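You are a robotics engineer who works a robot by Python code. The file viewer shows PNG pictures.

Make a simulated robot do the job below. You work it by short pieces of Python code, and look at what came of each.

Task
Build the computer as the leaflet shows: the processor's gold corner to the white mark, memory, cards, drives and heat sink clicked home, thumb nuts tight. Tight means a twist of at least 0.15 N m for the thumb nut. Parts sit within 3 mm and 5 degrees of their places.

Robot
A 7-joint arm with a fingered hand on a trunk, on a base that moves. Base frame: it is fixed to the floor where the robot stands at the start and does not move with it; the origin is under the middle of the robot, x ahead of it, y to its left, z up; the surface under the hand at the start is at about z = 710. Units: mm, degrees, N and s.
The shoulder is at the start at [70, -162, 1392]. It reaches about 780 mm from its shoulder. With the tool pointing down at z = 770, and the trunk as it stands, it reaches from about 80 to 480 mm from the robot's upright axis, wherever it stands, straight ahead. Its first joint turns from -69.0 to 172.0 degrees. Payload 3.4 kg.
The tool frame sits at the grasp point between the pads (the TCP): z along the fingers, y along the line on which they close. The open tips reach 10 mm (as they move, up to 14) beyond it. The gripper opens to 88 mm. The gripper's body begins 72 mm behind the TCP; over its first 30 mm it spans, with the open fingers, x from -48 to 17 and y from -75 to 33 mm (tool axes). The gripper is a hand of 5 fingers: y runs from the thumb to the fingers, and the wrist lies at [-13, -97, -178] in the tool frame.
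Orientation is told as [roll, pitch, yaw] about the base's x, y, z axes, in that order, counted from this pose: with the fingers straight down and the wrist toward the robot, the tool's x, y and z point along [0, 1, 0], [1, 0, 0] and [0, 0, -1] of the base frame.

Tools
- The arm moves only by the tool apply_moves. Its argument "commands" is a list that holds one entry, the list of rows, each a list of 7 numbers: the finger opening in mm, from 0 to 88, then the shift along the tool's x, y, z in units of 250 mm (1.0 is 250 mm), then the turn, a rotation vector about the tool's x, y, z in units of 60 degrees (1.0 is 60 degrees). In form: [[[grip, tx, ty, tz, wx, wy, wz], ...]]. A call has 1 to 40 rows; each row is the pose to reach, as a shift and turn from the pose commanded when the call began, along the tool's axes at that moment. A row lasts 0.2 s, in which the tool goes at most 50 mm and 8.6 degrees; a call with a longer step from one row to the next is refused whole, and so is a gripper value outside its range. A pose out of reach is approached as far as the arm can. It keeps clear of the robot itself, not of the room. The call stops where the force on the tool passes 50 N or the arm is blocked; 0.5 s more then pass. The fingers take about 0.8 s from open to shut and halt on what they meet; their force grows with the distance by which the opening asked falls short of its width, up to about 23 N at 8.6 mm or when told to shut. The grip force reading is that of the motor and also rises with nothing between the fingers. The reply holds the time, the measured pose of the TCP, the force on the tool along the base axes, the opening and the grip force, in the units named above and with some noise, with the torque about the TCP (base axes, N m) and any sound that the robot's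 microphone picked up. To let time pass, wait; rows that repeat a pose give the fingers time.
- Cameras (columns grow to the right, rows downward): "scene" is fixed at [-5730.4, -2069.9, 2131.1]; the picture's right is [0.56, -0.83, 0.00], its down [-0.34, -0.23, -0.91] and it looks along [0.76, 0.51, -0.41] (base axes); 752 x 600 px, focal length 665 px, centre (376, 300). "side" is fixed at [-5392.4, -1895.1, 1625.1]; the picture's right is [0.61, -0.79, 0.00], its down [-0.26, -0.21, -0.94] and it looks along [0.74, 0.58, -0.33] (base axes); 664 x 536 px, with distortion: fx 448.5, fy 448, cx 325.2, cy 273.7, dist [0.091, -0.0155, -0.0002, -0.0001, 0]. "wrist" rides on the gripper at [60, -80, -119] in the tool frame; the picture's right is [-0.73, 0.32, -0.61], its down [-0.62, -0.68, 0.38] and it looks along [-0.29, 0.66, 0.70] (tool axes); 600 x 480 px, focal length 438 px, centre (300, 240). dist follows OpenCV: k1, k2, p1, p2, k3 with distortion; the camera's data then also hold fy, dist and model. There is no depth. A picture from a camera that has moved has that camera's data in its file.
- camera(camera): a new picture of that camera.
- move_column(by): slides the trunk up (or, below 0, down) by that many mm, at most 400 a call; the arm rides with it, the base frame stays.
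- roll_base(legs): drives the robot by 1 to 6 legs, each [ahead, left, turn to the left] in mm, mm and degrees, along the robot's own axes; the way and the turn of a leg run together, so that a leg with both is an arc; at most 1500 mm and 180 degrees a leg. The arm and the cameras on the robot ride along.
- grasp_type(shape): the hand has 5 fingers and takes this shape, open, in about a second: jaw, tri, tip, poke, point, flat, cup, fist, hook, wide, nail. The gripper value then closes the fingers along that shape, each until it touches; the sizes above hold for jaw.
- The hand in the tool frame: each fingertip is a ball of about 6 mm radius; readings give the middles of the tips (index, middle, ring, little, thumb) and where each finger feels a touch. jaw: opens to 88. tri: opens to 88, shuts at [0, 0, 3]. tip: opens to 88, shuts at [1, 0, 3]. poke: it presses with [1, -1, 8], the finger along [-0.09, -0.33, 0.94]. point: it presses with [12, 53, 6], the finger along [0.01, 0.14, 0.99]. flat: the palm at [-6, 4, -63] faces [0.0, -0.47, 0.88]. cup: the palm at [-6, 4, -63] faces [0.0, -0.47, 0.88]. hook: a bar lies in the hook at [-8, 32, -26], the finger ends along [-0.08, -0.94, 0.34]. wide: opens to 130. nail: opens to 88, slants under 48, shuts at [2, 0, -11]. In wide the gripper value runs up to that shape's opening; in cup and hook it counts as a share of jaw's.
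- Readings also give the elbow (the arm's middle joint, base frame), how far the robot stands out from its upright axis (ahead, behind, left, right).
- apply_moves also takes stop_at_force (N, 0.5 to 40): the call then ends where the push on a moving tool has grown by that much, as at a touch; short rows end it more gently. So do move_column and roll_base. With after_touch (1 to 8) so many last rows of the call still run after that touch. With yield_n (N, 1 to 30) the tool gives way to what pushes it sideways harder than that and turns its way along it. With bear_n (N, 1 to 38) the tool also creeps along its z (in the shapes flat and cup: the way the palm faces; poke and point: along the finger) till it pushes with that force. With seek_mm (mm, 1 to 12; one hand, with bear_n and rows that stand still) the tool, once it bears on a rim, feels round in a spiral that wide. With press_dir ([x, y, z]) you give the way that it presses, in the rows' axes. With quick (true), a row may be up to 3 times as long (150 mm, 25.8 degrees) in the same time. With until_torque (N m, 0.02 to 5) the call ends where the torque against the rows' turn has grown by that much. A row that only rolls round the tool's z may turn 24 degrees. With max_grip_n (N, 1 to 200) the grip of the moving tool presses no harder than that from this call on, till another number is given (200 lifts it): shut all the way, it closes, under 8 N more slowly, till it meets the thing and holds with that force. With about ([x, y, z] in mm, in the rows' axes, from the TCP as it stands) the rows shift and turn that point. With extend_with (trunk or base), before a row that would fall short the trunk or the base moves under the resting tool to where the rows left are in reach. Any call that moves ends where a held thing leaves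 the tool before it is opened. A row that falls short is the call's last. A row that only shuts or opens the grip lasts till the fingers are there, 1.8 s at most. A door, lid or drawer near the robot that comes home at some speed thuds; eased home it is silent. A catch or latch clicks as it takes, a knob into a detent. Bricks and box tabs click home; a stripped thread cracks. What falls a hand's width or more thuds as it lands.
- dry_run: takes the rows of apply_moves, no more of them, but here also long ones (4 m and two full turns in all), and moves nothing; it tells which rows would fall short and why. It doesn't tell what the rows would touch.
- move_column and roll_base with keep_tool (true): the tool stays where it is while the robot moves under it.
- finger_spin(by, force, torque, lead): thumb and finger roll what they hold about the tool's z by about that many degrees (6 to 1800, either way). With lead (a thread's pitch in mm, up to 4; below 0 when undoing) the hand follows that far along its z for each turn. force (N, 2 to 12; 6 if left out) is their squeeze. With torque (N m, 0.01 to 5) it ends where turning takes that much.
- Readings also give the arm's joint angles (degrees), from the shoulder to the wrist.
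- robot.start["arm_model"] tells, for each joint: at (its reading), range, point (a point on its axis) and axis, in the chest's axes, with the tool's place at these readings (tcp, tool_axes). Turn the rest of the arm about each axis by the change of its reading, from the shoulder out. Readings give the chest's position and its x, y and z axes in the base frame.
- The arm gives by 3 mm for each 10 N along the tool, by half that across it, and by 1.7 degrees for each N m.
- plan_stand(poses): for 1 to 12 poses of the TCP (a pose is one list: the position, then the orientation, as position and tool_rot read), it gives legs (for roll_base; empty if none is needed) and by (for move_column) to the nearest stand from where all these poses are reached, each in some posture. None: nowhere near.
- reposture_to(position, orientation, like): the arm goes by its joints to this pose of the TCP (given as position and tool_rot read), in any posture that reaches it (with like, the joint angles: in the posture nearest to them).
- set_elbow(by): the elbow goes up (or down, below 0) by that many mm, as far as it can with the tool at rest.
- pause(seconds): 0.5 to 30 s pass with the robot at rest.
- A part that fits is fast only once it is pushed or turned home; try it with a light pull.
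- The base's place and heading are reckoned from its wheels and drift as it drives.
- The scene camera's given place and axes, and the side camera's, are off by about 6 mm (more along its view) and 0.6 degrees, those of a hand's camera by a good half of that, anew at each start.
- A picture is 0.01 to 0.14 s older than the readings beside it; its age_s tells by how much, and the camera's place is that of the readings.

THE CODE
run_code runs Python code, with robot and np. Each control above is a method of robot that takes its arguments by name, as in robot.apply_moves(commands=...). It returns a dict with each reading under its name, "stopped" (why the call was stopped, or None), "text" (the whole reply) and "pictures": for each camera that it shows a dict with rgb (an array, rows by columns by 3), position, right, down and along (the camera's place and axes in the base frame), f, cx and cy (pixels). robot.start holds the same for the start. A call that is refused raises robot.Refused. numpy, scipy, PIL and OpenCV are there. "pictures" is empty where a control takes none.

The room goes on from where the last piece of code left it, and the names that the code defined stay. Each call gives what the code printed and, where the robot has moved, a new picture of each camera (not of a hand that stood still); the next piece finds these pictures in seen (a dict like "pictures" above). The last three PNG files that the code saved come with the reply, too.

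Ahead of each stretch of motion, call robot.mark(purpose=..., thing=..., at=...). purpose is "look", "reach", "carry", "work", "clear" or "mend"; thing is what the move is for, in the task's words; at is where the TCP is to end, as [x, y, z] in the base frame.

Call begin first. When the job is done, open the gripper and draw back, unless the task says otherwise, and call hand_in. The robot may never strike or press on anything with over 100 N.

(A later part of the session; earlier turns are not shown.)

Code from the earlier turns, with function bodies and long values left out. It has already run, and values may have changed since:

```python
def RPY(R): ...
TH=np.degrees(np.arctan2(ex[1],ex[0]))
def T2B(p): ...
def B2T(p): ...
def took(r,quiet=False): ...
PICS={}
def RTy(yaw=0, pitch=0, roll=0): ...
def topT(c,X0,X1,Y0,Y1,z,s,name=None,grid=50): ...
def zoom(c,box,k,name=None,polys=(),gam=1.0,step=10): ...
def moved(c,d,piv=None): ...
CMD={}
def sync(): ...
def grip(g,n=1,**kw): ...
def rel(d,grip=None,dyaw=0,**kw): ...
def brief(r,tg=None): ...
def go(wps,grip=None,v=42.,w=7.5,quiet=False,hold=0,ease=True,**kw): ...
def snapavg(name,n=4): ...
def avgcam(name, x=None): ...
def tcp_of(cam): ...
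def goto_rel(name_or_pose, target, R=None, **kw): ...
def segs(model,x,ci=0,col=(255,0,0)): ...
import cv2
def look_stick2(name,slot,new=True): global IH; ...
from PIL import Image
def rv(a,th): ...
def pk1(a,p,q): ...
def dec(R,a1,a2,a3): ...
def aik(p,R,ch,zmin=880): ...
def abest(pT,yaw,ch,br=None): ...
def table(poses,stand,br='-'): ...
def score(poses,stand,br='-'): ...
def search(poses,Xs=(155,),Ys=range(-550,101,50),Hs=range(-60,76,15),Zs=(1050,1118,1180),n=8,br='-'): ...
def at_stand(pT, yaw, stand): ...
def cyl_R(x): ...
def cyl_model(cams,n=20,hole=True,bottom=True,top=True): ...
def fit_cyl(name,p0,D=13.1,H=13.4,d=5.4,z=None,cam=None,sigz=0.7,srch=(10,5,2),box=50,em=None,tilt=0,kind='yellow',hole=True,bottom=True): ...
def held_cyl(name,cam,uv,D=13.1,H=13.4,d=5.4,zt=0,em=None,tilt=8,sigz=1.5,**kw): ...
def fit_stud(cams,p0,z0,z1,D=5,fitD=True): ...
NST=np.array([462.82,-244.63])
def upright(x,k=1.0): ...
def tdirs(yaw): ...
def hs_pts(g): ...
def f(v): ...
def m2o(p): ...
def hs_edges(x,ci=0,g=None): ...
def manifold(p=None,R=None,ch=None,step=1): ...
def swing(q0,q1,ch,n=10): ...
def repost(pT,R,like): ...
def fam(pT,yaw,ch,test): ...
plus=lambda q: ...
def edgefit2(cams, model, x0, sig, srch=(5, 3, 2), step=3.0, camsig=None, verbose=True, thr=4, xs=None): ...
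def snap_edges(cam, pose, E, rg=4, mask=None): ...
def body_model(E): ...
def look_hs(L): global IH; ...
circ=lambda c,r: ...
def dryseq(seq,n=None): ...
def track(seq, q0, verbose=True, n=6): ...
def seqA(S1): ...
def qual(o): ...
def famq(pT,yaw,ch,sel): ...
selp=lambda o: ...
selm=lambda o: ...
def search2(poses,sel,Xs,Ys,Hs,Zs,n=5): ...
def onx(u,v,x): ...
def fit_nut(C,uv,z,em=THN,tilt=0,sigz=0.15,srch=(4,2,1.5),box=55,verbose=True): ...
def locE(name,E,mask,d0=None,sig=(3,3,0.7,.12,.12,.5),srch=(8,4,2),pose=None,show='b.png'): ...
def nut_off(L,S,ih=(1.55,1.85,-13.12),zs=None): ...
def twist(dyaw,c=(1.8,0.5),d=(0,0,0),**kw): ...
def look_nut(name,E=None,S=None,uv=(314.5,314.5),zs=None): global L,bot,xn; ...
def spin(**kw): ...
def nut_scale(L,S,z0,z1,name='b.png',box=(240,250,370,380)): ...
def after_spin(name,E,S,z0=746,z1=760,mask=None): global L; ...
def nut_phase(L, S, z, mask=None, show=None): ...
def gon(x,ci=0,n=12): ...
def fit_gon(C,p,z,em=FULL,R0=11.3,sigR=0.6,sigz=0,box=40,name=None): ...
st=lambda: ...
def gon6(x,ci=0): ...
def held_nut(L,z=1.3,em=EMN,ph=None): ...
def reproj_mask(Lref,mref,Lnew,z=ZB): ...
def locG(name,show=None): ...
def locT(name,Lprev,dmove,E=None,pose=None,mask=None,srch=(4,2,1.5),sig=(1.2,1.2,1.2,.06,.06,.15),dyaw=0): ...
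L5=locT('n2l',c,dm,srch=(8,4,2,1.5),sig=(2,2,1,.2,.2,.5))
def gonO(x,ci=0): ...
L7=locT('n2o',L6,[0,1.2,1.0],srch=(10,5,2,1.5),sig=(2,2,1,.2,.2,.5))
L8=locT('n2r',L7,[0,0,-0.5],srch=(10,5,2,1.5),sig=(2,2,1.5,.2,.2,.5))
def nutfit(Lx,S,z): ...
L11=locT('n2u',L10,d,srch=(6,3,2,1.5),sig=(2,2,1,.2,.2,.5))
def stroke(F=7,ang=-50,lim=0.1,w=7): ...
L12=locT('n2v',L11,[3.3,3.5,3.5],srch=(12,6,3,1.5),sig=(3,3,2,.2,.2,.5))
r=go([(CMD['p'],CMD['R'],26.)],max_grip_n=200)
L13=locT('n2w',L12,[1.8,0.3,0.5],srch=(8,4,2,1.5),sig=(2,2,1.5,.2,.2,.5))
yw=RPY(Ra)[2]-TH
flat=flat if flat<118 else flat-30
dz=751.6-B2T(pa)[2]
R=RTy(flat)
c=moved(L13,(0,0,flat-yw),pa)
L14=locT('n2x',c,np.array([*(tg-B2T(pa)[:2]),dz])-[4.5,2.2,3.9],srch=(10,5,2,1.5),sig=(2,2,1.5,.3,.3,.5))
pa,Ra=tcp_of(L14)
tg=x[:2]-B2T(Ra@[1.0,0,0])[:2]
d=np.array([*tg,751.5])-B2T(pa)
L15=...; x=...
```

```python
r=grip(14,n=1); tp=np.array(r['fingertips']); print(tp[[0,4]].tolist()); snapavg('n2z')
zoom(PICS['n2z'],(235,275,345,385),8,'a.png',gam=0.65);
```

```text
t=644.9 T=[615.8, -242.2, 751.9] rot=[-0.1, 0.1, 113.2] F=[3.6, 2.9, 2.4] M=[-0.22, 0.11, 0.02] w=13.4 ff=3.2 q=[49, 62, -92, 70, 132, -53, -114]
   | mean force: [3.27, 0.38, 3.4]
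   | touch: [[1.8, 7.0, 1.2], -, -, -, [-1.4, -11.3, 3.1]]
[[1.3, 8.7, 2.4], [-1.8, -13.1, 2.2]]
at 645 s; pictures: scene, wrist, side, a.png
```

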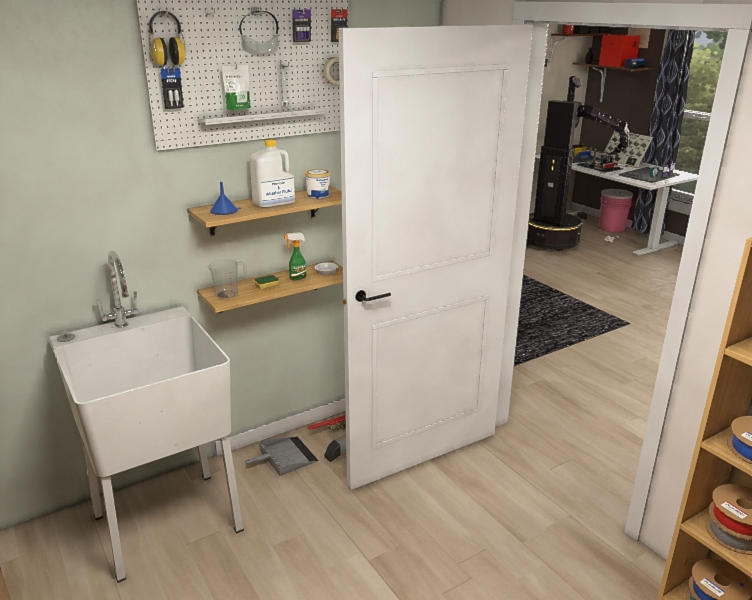

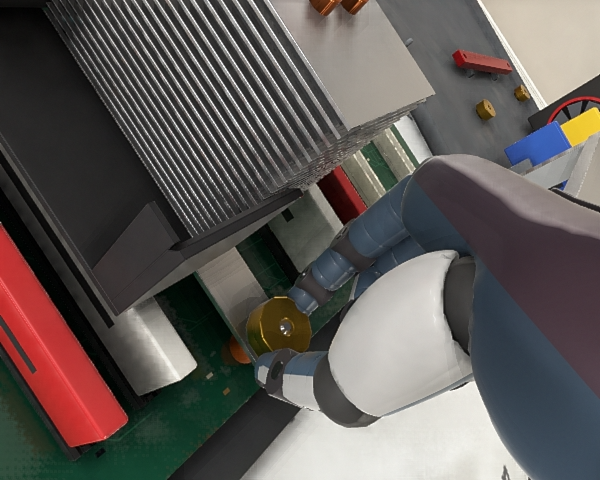

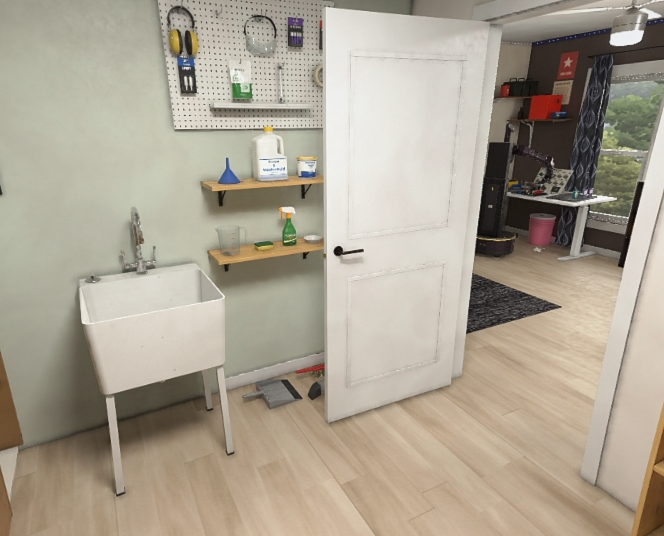

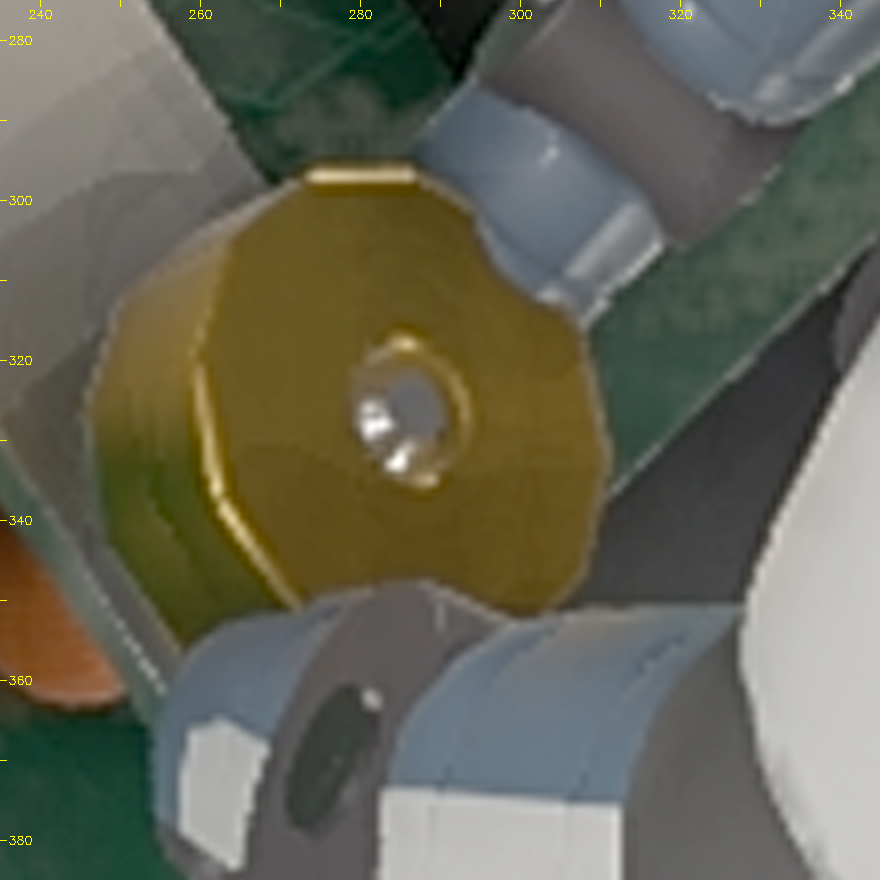

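```python
r=twist(-45,c=(1.0,0),w=6,until_torque=0.18,ease=False); print(np.array(r['fingertips'])[[0,4]].tolist())
```

```text
t=647.5 T=[614.2, -244.4, 750.6] rot=[-0.2, 0.1, 68.5] F=[0.7, 3.0, 9.7] M=[0.08, 0.02, 0.02] w=12.0 ff=0.8 q=[44, 72, -96, 88, 137, -15, -83] err=[-0.7, -1.1, 1.1]
[[0.8, 11.9, 3.6], [-1.0, -14.6, 3.3]]
at 648 s; pictures: scene, wrist, side
```

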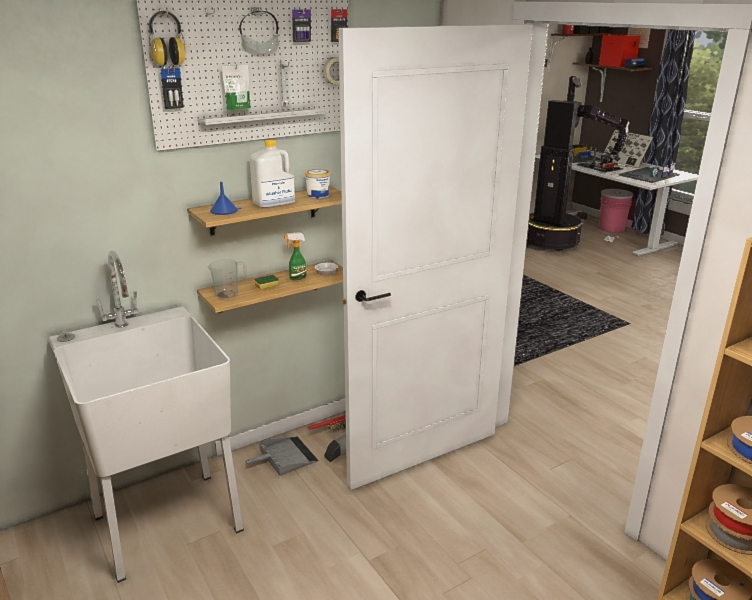

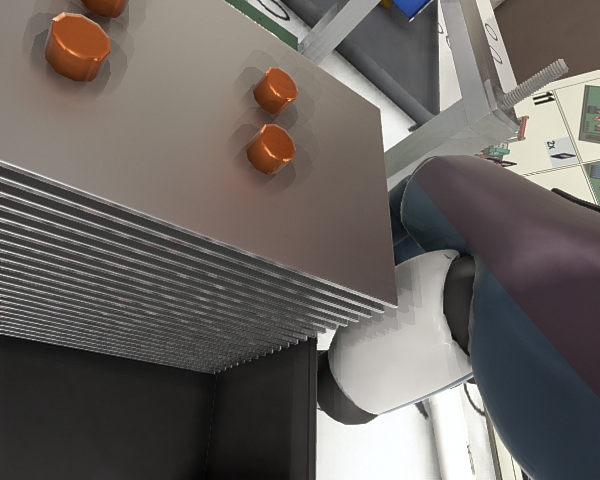

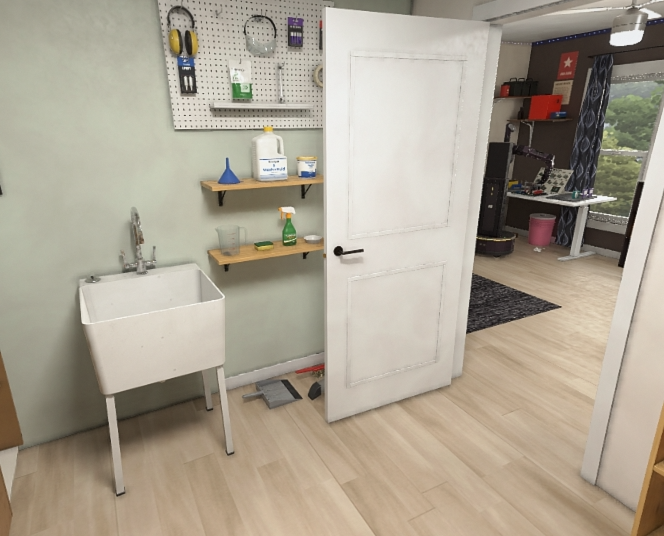

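```python
pS=PICS['n2y']['cp'].copy(); RS=PICS['n2y']['cR'].copy()
r=go([(CMD['p'],CMD['R'],26.)]); 
r=go([(pS+[0,0,1.2],RS,26.)],w=8); snapavg('n2A')
L16=locT('n2A',L15,[0,0,1.2],srch=(10,5,2,1.5),sig=(2,2,1.5,.3,.3,.5)); x=nutfit(L16,[616.3,-243.3],753.3)
Image.fromarray(np.hstack([topT(Lx,601,632,-259,-228,753.3,16,grid=0) for Lx in (L5,L8,L15,L16)])).save('a.png')
```

```text
t=648.9 T=[613.2, -243.7, 749.4] rot=[-0.2, 0.2, 68.6] F=[0.6, 0.7, 0.5] M=[-0.02, -0.01, 0.04] w=24.2 ff=0.0 q=[44, 71, -96, 88, 137, -14, -84] err=[-1.7, -0.3, -0.1]
   | mean force: [0.22, 0.77, 3.05]
t=650.5 T=[614.3, -243.6, 752.1] rot=[-0.0, 0.1, 113.1] F=[0.5, -0.2, -1.0] M=[0.01, 0.03, 0.01] w=24.2 ff=0.0 q=[48, 62, -91, 70, 131, -53, -114] err=[-0.5, -1.0, 1.4]
edgefit2 [0.0] n 96 med 0.02 in 0.98
[[-0.42  1.18  0.29  0.11 -0.04  0.04]]
TCP [ 616.43 -241.59  752.33] [ -0.21  -0.18 112.71]
nut [ 614.79 -242.5   753.29] phase 20.8 in tool [ 1.86 -0.2  -0.97]
at 651 s; pictures: scene, wrist, side, a.png
```

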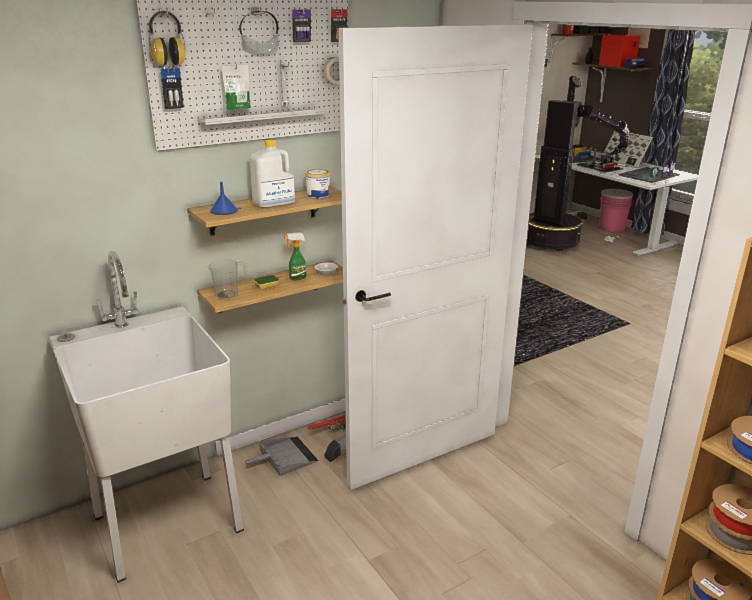

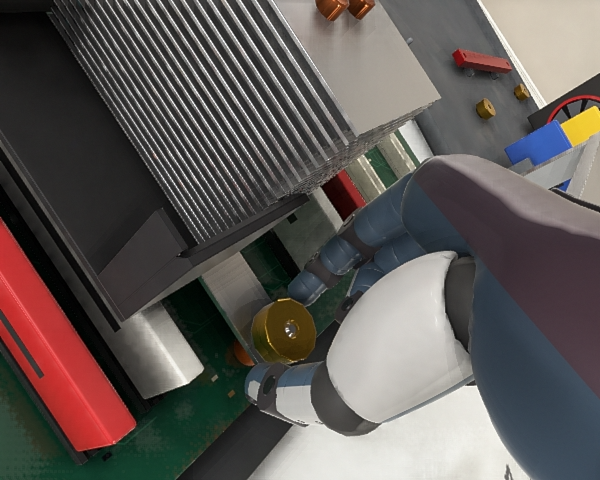

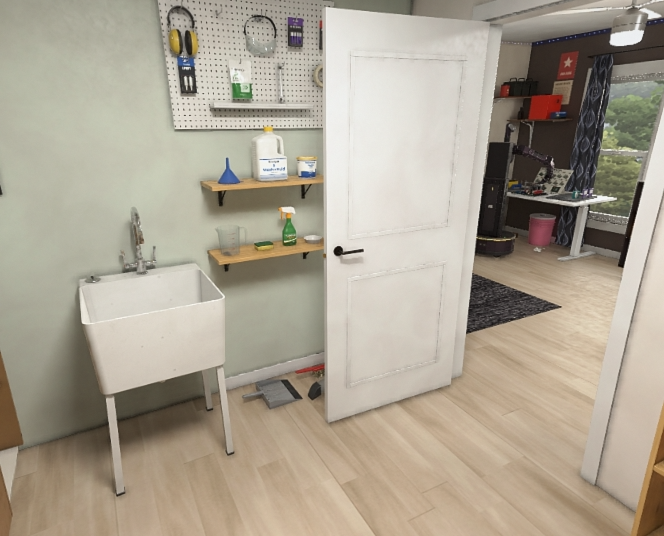

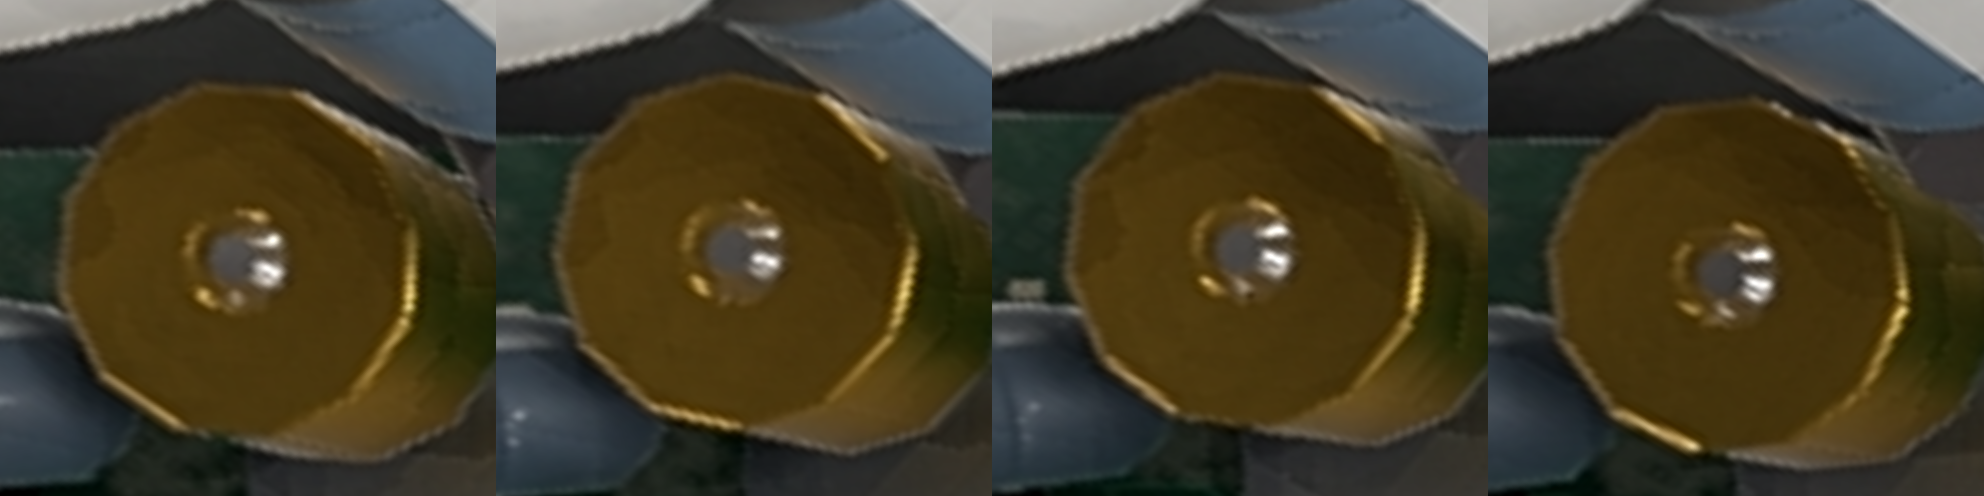

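```python
def proud(Lx,x,z):
    s=30; im=topT(Lx,x[0]-4,x[0]+4,x[1]-4,x[1]+4,z,s,grid=0); return im
Ls=[]
for i in range(3):
    r=robot.pause(seconds=0.5); took(r,True); snapavg('tmp%d'%i)
    Lx=locT('tmp%d'%i,L16,[0,0,0],srch=(3,2,1.5),sig=(1,1,.5,.1,.1,.2)); xx=nutfit(Lx,x[:2],753.3); Ls.append((Lx,xx))
rows=[]
for Lx,p in [(PICS['n1u'].get('loc'),NST),(PICS['n1w']['loc'],NST),(PICS['n1x']['loc'],NST),(L5,[615.5,-243]),(L7,[616.7,-243.5]),(L8,[616.3,-242.7]),(L15,[616.3,-243.3]),(L16,x[:2])]:
    if Lx is None: continue
    xx=nutfit(Lx,p[:2],753.3); im=proud(Lx,xx,753.3).copy()
    d=B2T(Lx['position'])[:2]-xx[:2]; ang=np.degrees(np.arctan2(-d[0],-d[1]))
    M_=cv2.getRotationMatrix2D((120,120),ang,1); im=cv2.warpAffine(im,M_,(240,240)); cv2.drawMarker(im,(120,120),(255,0,0),cv2.MARKER_CROSS,9,1); rows.append(im)
while len(rows)<8: rows.append(rows[0]*0)
Image.fromarray(cv2.resize(np.vstack([np.hstack(rows[:4]),np.hstack(rows[4:])]),None,fx=1.6,fy=1.6)).save('a.png')
```

```text
edgefit2 [0.0] n 92 med 0.02 in 0.99
[[-0.04 -0.06 -0.13 -0.03  0.01 -0.04]]
TCP [ 616.45 -241.74  752.14] [ -0.19  -0.15 112.66]
nut [ 615.07 -242.52  753.3 ] phase 19.8 in tool [ 1.57 -0.18 -1.17]
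edgefit2 [0.0] n 92 med 0.03 in 0.99
[[ 0.   -0.2  -0.1  -0.03  0.01 -0.04]]
TCP [ 616.48 -241.88  752.17] [ -0.19  -0.15 112.67]
nut [ 615.02 -242.53  753.3 ] phase 20.3 in tool [ 1.6  -0.03 -1.13]
edgefit2 [0.0] n 92 med 0.03 in 0.99
[[-0.01 -0.25 -0.12 -0.03  0.01 -0.03]]
TCP [ 616.46 -241.91  752.16] [ -0.19  -0.16 112.67]
nut [ 615.  -242.5  753.3] phase 21.0 in tool [ 1.57  0.03 -1.14]
nut [ 463.03 -245.03  753.29] phase 12.3 in tool [-1.09 -0.17 -2.08]
nut [ 462.93 -244.97  753.29] phase 10.5 in tool [-0.2   0.78 -2.04]
nut [ 462.78 -245.06  753.29] phase 4.1 in tool [-0.39  0.8  -3.05]
nut [ 615.78 -242.41  753.3 ] phase 11.9 in tool [-0.15  1.54 -0.56]
nut [ 616.78 -243.28  753.3 ] phase 29.5 in tool [-0.03  0.62 -0.05]
nut [ 616.33 -242.47  753.3 ] phase 1.0 in tool [-1.17  1.54 -0.28]
nut [ 616.37 -243.39  753.3 ] phase 7.4 in tool [ 0.57 -0.16 -2.67]
nut [ 614.79 -242.49  753.29] phase 21.3 in tool [ 1.86 -0.2  -0.97]
at 652 s; pictures: scene, wrist, side, a.png
```

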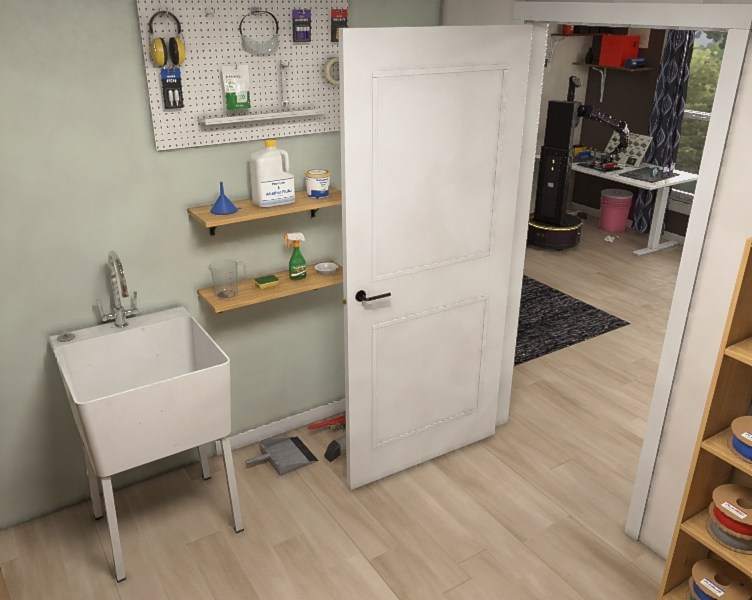

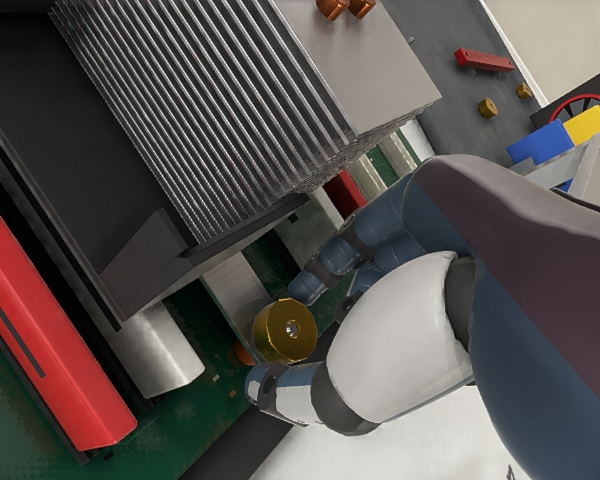

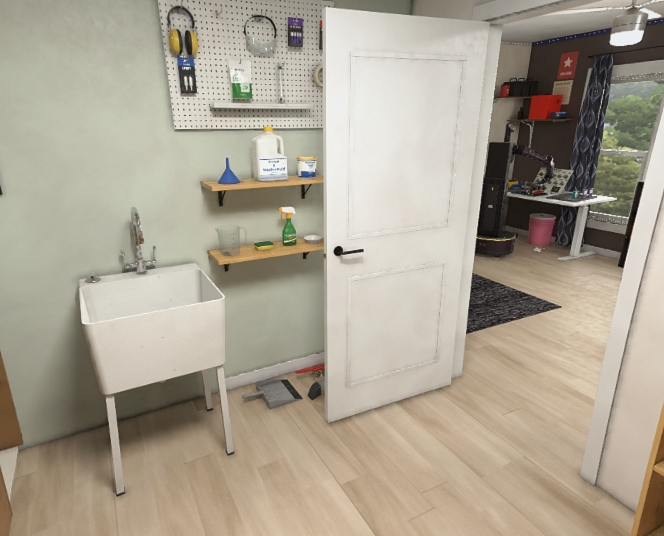

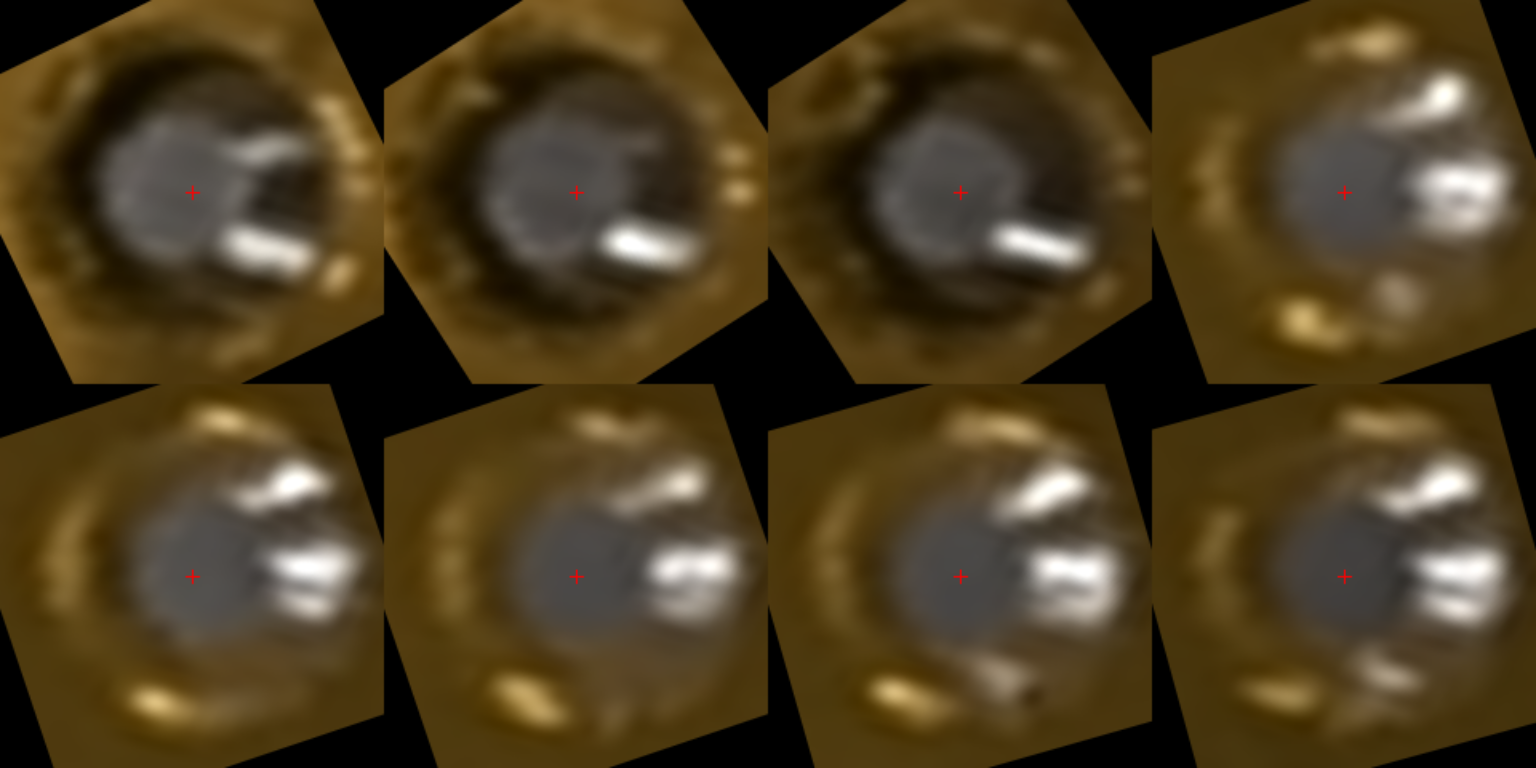

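```python
d=B2T(CMD['R']@[0.5,0,-0.9]); rel(d,hold=1,quiet=True)
r=spin(by=240,force=7); print(r['fingertips']); snapavg('n2B')
dm=B2T(PICS['n2B']['tcp']-PICS['tmp2']['tcp']); dy=PICS['n2B']['rot'][2]-PICS['tmp2']['rot'][2]; print(dm,dy)
def bore(Lx,p,z=753.5):
    xx=nutfit(Lx,p[:2],z); im=proud(Lx,xx,z).copy()
    d=B2T(Lx['position'])[:2]-xx[:2]; ang=np.degrees(np.arctan2(-d[0],-d[1]))
    M_=cv2.getRotationMatrix2D((120,120),ang,1); im=cv2.warpAffine(im,M_,(240,240)); cv2.drawMarker(im,(120,120),(255,0,0),cv2.MARKER_CROSS,9,1); return xx,im
if abs(dy)<5:
    L17=locT('n2B',Ls[-1][0],d,srch=(10,5,2,1.5),sig=(2,2,1.5,.3,.3,.5)); x,im=bore(L17,x)
    Image.fromarray(cv2.resize(np.hstack([rows[2],rows[7],im]),None,fx=1.6,fy=1.6)).save('a.png')
```

```text
t=665.7 T=[613.4, -244.2, 751.3] rot=[0.2, 0.2, 113.3] F=[-0.4, 0.0, -0.3] M=[0.0, -0.01, 0.0] w=23.8 ff=0.1 q=[48, 62, -91, 70, 131, -53, -114]
   | mean force: [0.34, -0.95, 0.07]
   | fingers rolled: 168.0
   | strokes: 5
   | stopped: it turns too hard, or the strokes slip, at about 0.40 N m
[[0.3, 17.3, 3.6], [-6.9, -1.8, -43.0], [-21.1, -6.0, -49.2], [-29.8, -7.3, -53.6], [1.7, -20.0, 3.7]]
[-0.73382013 -0.31860322 -0.6       ] 0.29999999999999716
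edgefit2 [0.0] n 99 med 0.23 in 0.98
[[ 1.04 -0.44  0.65  0.03  0.05  0.17]]
TCP [ 616.65 -242.41  753.73] [ -0.16  -0.2  112.84]
nut [ 615.1  -243.18  753.5 ] phase 28.6 in tool [ 1.72 -0.11  0.23]
at 666 s; pictures: scene, wrist, side, a.png
```

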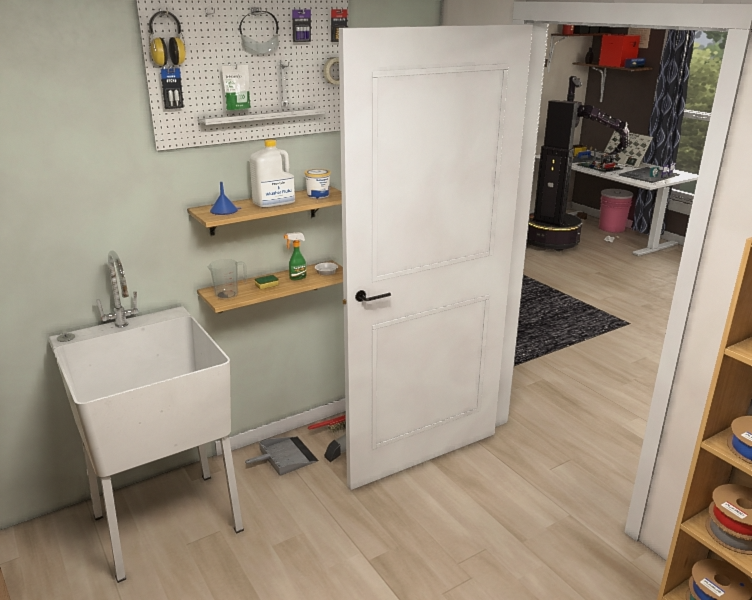

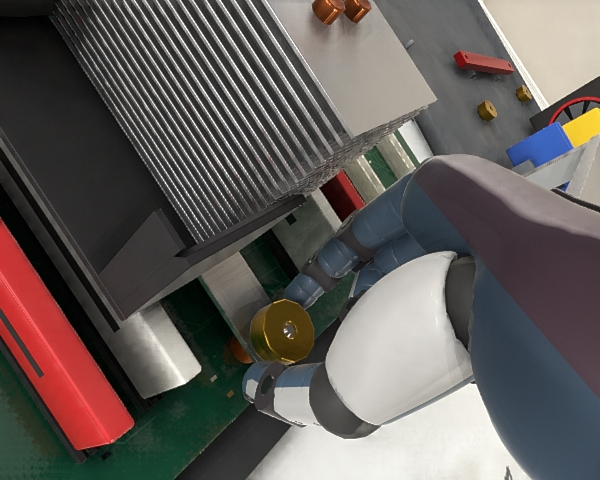

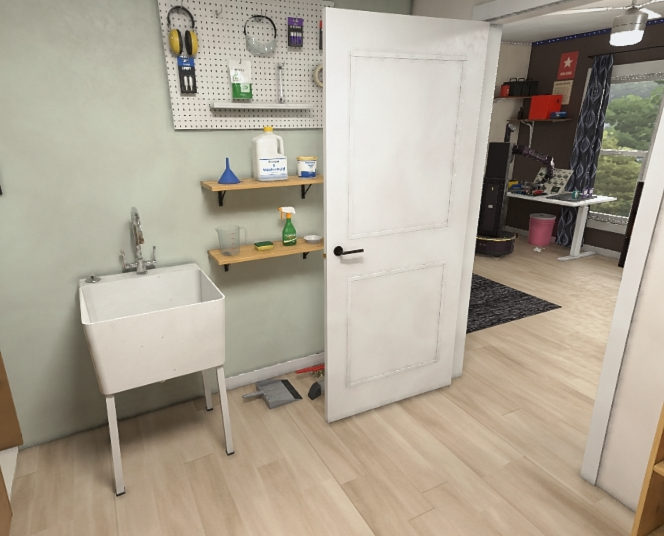

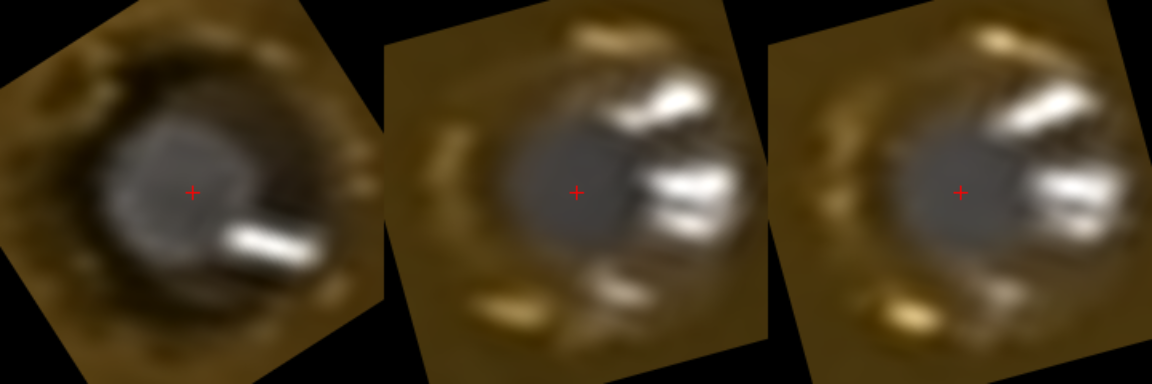

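```python
print(r['text'][-400:])
Image.fromarray(np.hstack([zoom(PICS['n2q'],(205,280,325,400),8,gam=0.55),zoom(PICS['n2B'],(215,280,335,400),8,gam=0.55)])).save('a.png')
Image.fromarray(np.hstack([zoom(PICS['n1z'],(120,290,240,410),8,gam=0.55),zoom(PICS['n1x'],(220,280,340,400),8,gam=0.55)])).save('b.png')
```

```text
-113.8]
elbow: [289.0, -557.0, 1108.4]
trunk travel left (down, up): [-711.0, 229.0]
robot x, y, heading: [113.8, -126.6, -3.7]
stands out: [439.0, 261.0, 261.0, 492.0]
chest position: [116.2, -129.1, 1224.1]
chest axes: [[0.9982, -0.0601, -0.0003], [0.0601, 0.9982, 0.0023], [0.0001, -0.0023, 1.0]]
fingers rolled: 168.0
strokes: 5
stopped: it turns too hard, or the strokes slip, at about 0.40 N m
at 666 s; pictures: a.png, b.png
```

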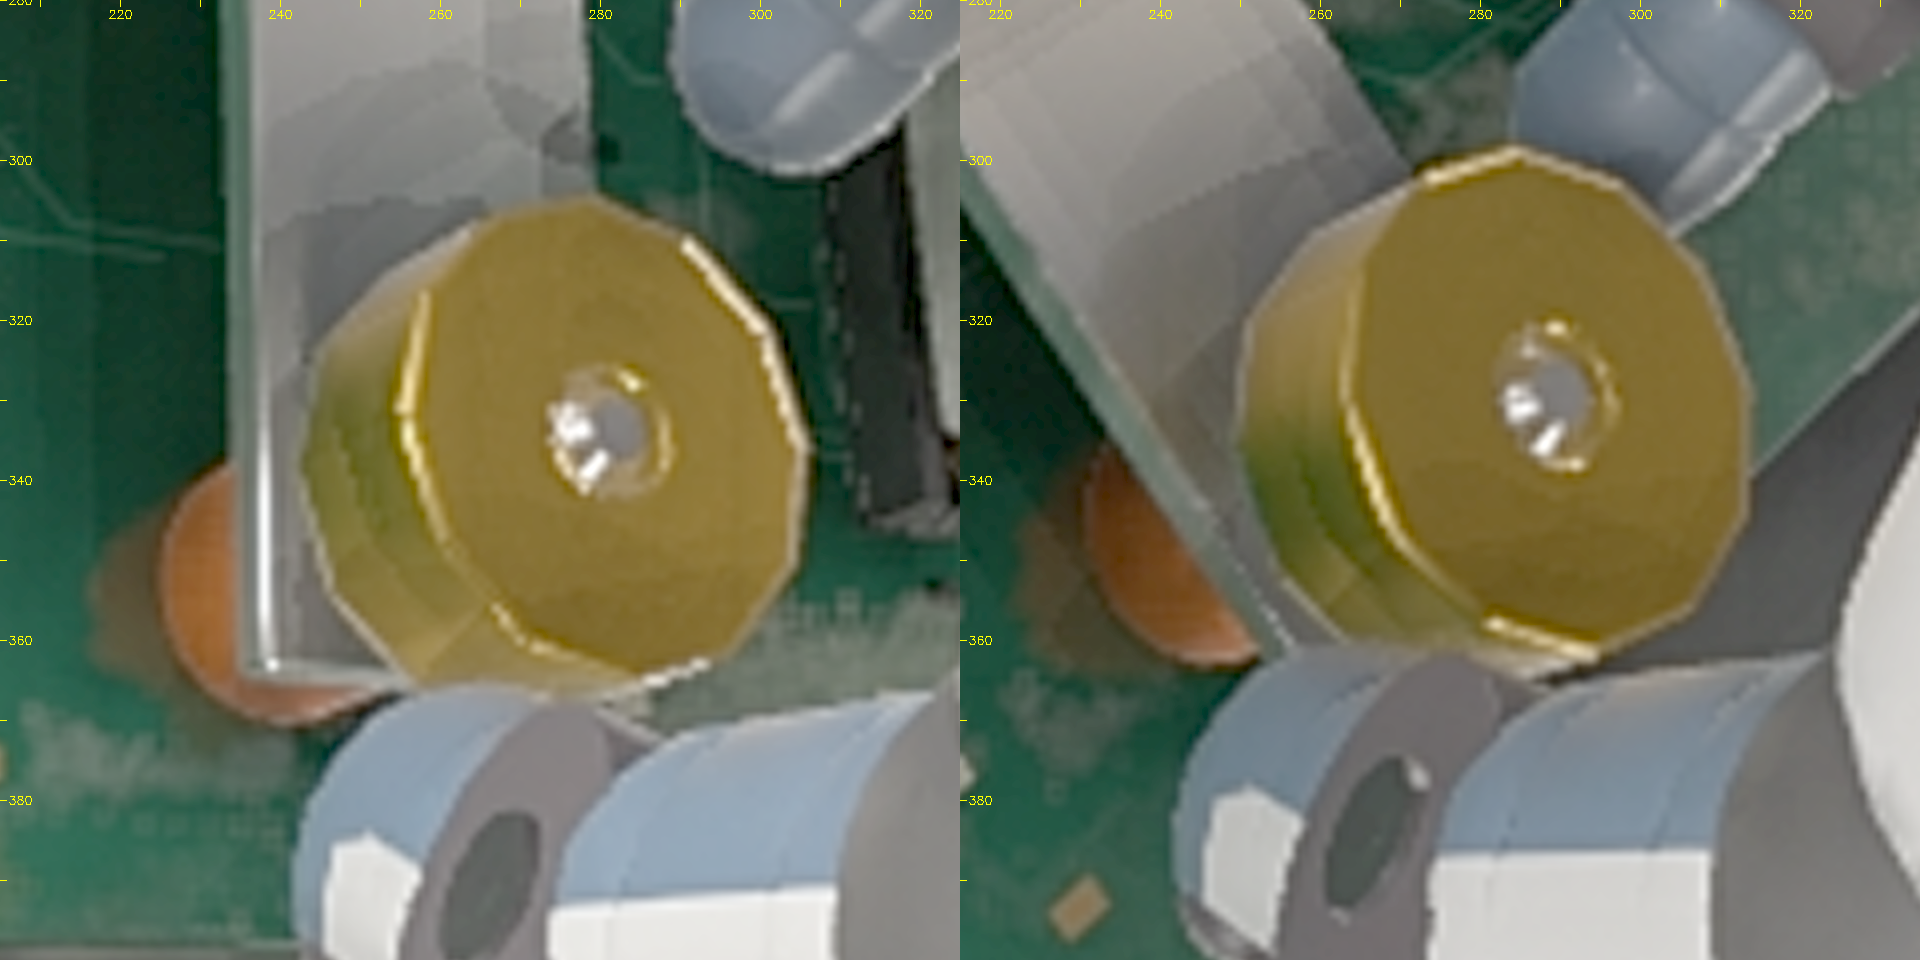

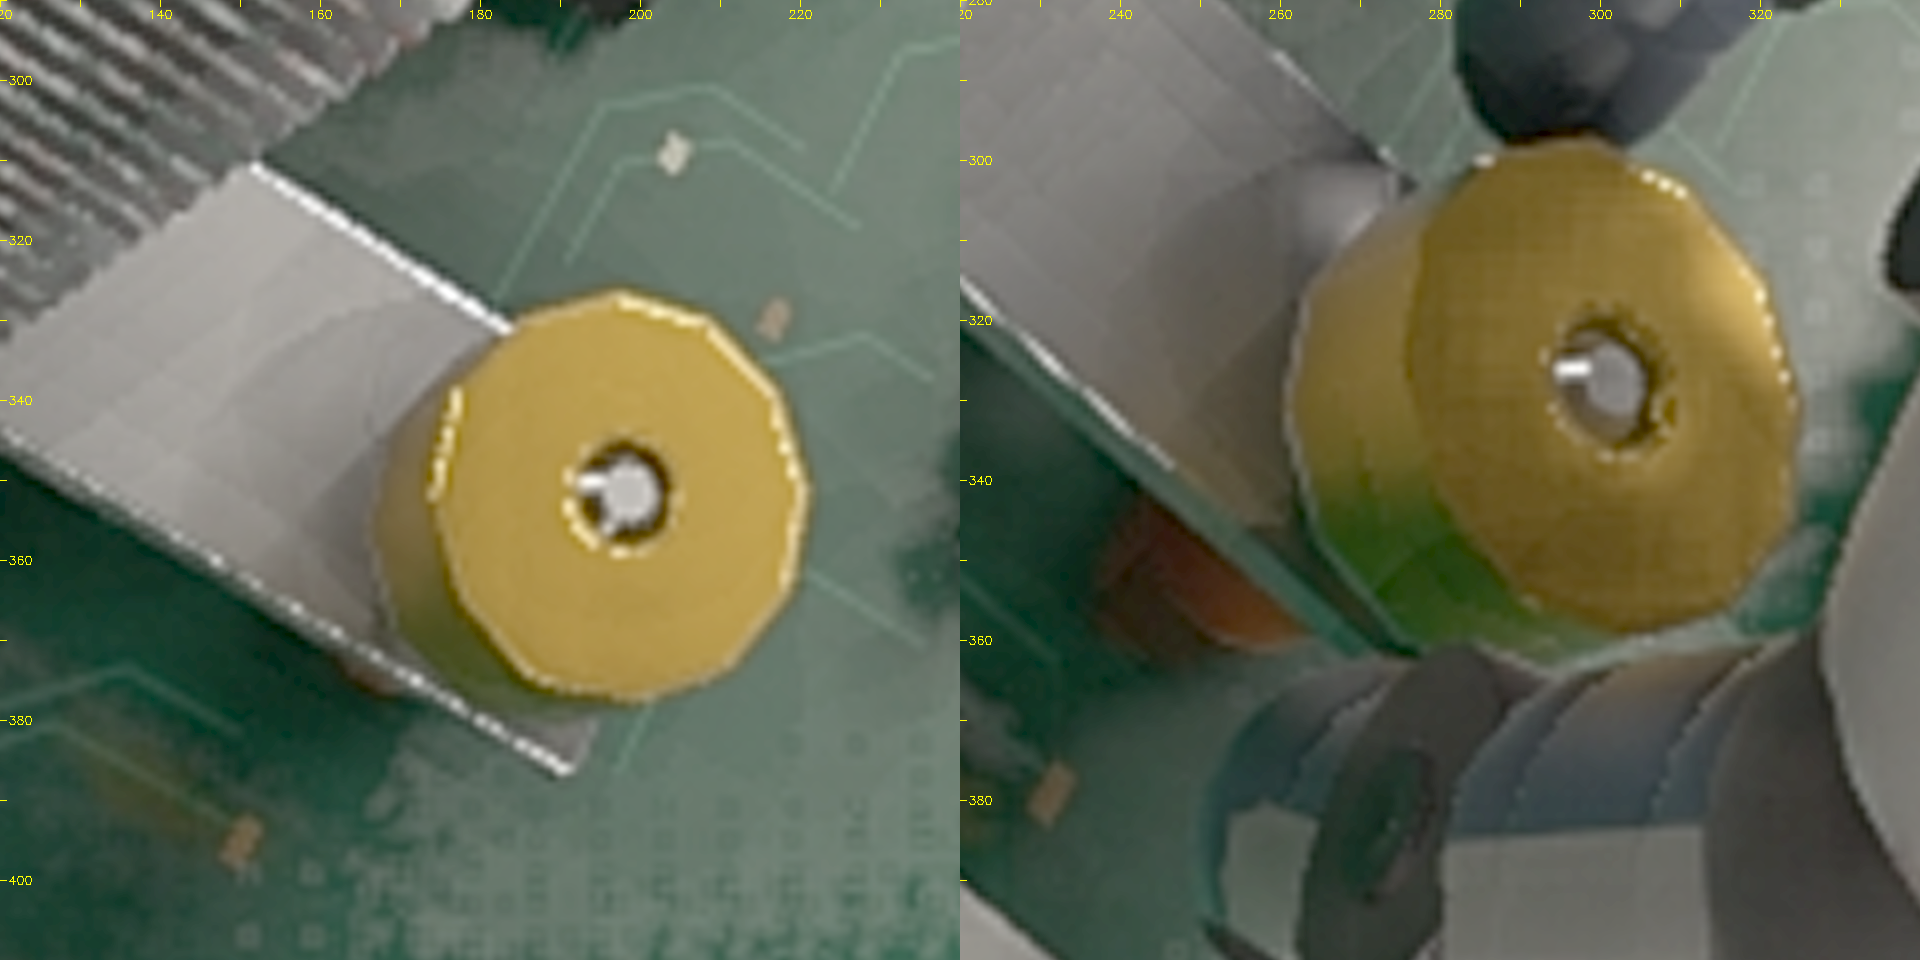

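```python
d=B2T(CMD['R']@[0.6,0,0]); twist(-9,c=(1.7,0),d=d,quiet=True)
r=grip(12,n=1,max_grip_n=6); print(np.array(r['fingertips'])[[0,4]].tolist())
for i in range(3):
    r=robot.pause(seconds=0.5); took(r,True); brief(r); print(np.array(r['fingertips'])[[0,4]].tolist())
snapavg('n2C'); zoom(PICS['n2C'],(235,275,345,385),8,'a.png',gam=0.65);
```

```text
t=667.7 T=[613.7, -245.5, 750.7] rot=[0.2, 0.3, 104.4] F=[-1.3, -0.9, -0.1] M=[0.01, 0.01, -0.01] w=16.9 ff=4.3 q=[46, 64, -90, 73, 132, -47, -108]
   | mean force: [-0.5, -0.06, -0.11]
   | touch: [[-0.8, 10.6, 2.4], -, -, -, [-1.2, -11.9, 2.3]]
[[0.3, 13.4, 3.1], [0.8, -15.7, 2.0]]
t=668.2 T=[614.1, -245.5, 750.9] rot=[0.2, 0.3, 104.4] F=[-1.2, -0.6, -0.2] M=[-0.03, -0.0, 0.03] w=16.4 ff=3.3 q=[46, 64, -90, 73, 132, -47, -108]
   | mean force: [-0.88, -0.33, 0.38]
   | touch: [[0.5, 10.6, 3.8], -, -, -, [-0.1, -12.2, 2.9]]
[[-0.5, 14.2, 3.8], [0.4, -17.3, 2.4]]
t=668.7 T=[614.1, -245.5, 750.9] rot=[0.3, 0.2, 104.3] F=[-0.5, -1.4, 0.1] M=[0.02, 0.01, -0.01] w=16.2 ff=2.8 q=[46, 64, -90, 73, 132, -47, -108]
   | mean force: [-0.85, -0.51, -0.15]
   | touch: [[0.0, 10.2, 3.3], -, -, -, [0.3, -11.0, 3.2]]
[[-0.5, 14.2, 3.8], [0.4, -17.3, 2.4]]
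t=669.2 T=[614.0, -245.6, 750.9] rot=[0.3, 0.2, 104.3] F=[-0.7, -0.6, 0.3] M=[0.03, 0.01, -0.02] w=16.2 ff=3.2 q=[46, 64, -90, 73, 132, -47, -108]
   | mean force: [-0.7, 0.17, -0.37]
   | touch: [[-0.5, 9.3, 4.9], -, -, -, [0.4, -12.6, 3.9]]
[[-0.5, 14.2, 3.8], [0.4, -17.3, 2.4]]
at 669 s; pictures: scene, wrist, side, a.png
```

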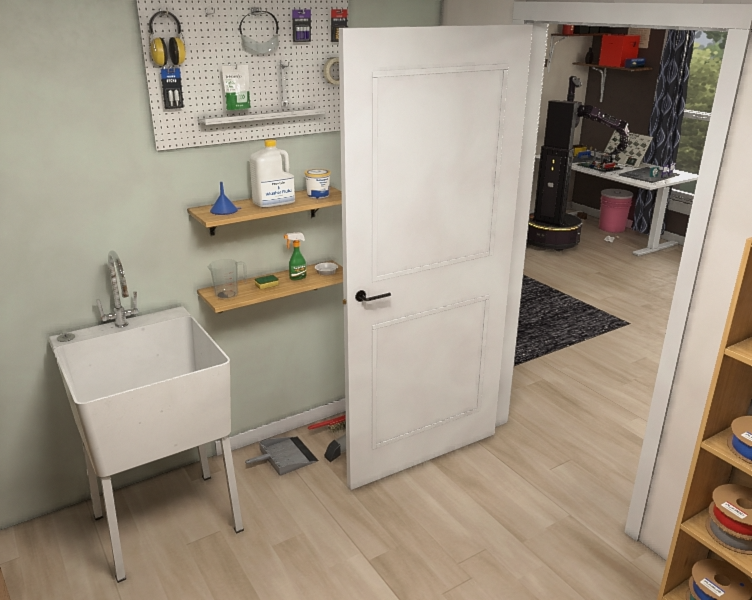

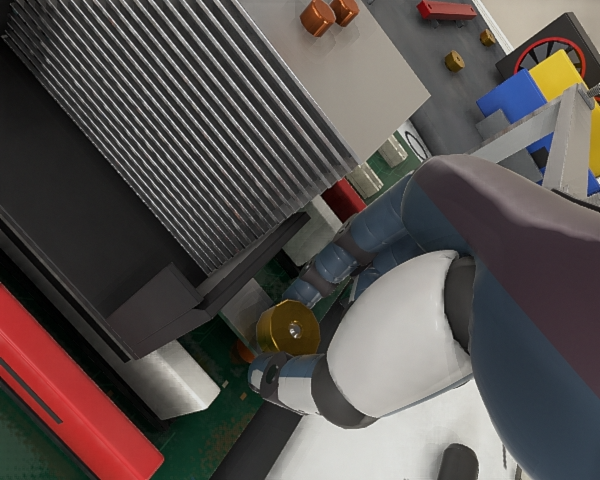

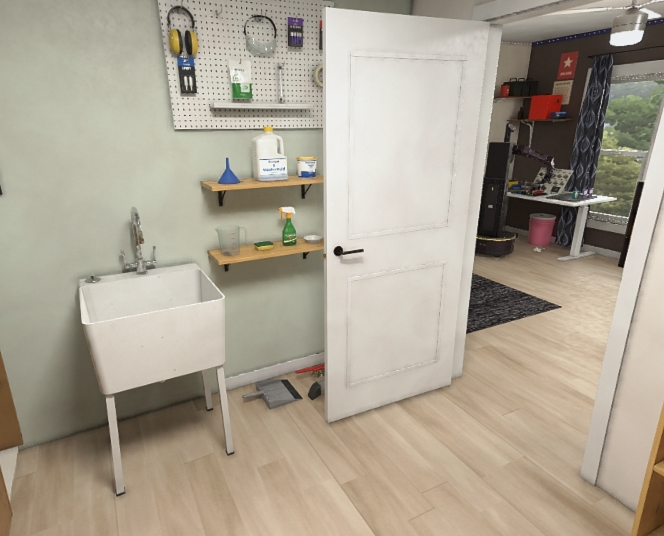

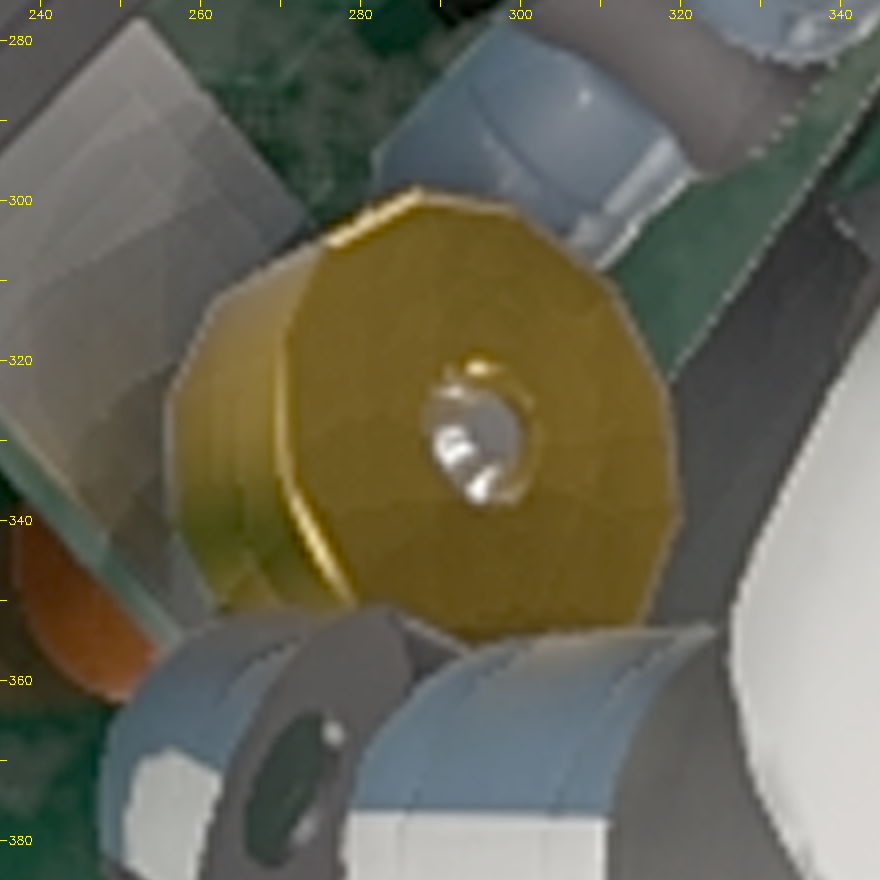

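```python
def locAuto(name,Lprev,prev,**kw):
    a,b=PICS[prev],PICS[name]; ca,cb=avgcam(prev),avgcam(name)
    (p0,R0),(p1,R1)=tcp_of(ca),tcp_of(cb); dy=(RPY(R1)[2]-RPY(R0)[2]+180)%360-180
    c=moved(Lprev,(0,0,dy),tcp_of(Lprev)[0])
    return locT(name,c,B2T(p1-p0),**{'srch':(12,6,3,1.5),'sig':(2,2,1.5,.3,.3,.5),**kw})
L18=locAuto('n2C',L17,'n2B'); x=nutfit(L18,x[:2],753.5)
r=twist(-20,c=(1.0,0),w=5,until_torque=0.1,ease=False,max_grip_n=7); print(np.array(r['fingertips'])[[0,4]].tolist())
snapavg('n2D'); Image.fromarray(np.hstack([zoom(PICS[k],(235,275,345,385),7,gam=0.65) for k in ('n2C','n2D')])).save('a.png')
```

```text
edgefit2 [0.0] n 99 med 0.04 in 0.97
[[-0.8  -1.03 -0.52 -0.    0.02  0.1 ]]
TCP [ 615.42 -244.36  753.15] [ -0.14  -0.2  104.07]
nut [ 615.31 -243.3   753.5 ] phase 27.9 in tool [-0.15  1.06 -0.35]
t=670.7 T=[614.6, -245.3, 750.8] rot=[0.0, 0.3, 84.3] F=[0.3, -1.1, 1.3] M=[0.02, -0.0, 0.0] w=15.9 ff=4.4 q=[45, 69, -93, 82, 138, -29, -96] err=[1.7, -0.3, -0.5]
   | touch: [[0.6, 8.8, 2.2], -, -, -, [-1.9, -11.1, 3.0]]
[[-0.3, 12.7, 2.8], [-0.6, -15.7, 3.7]]
at 671 s; pictures: scene, wrist, side, a.png
```

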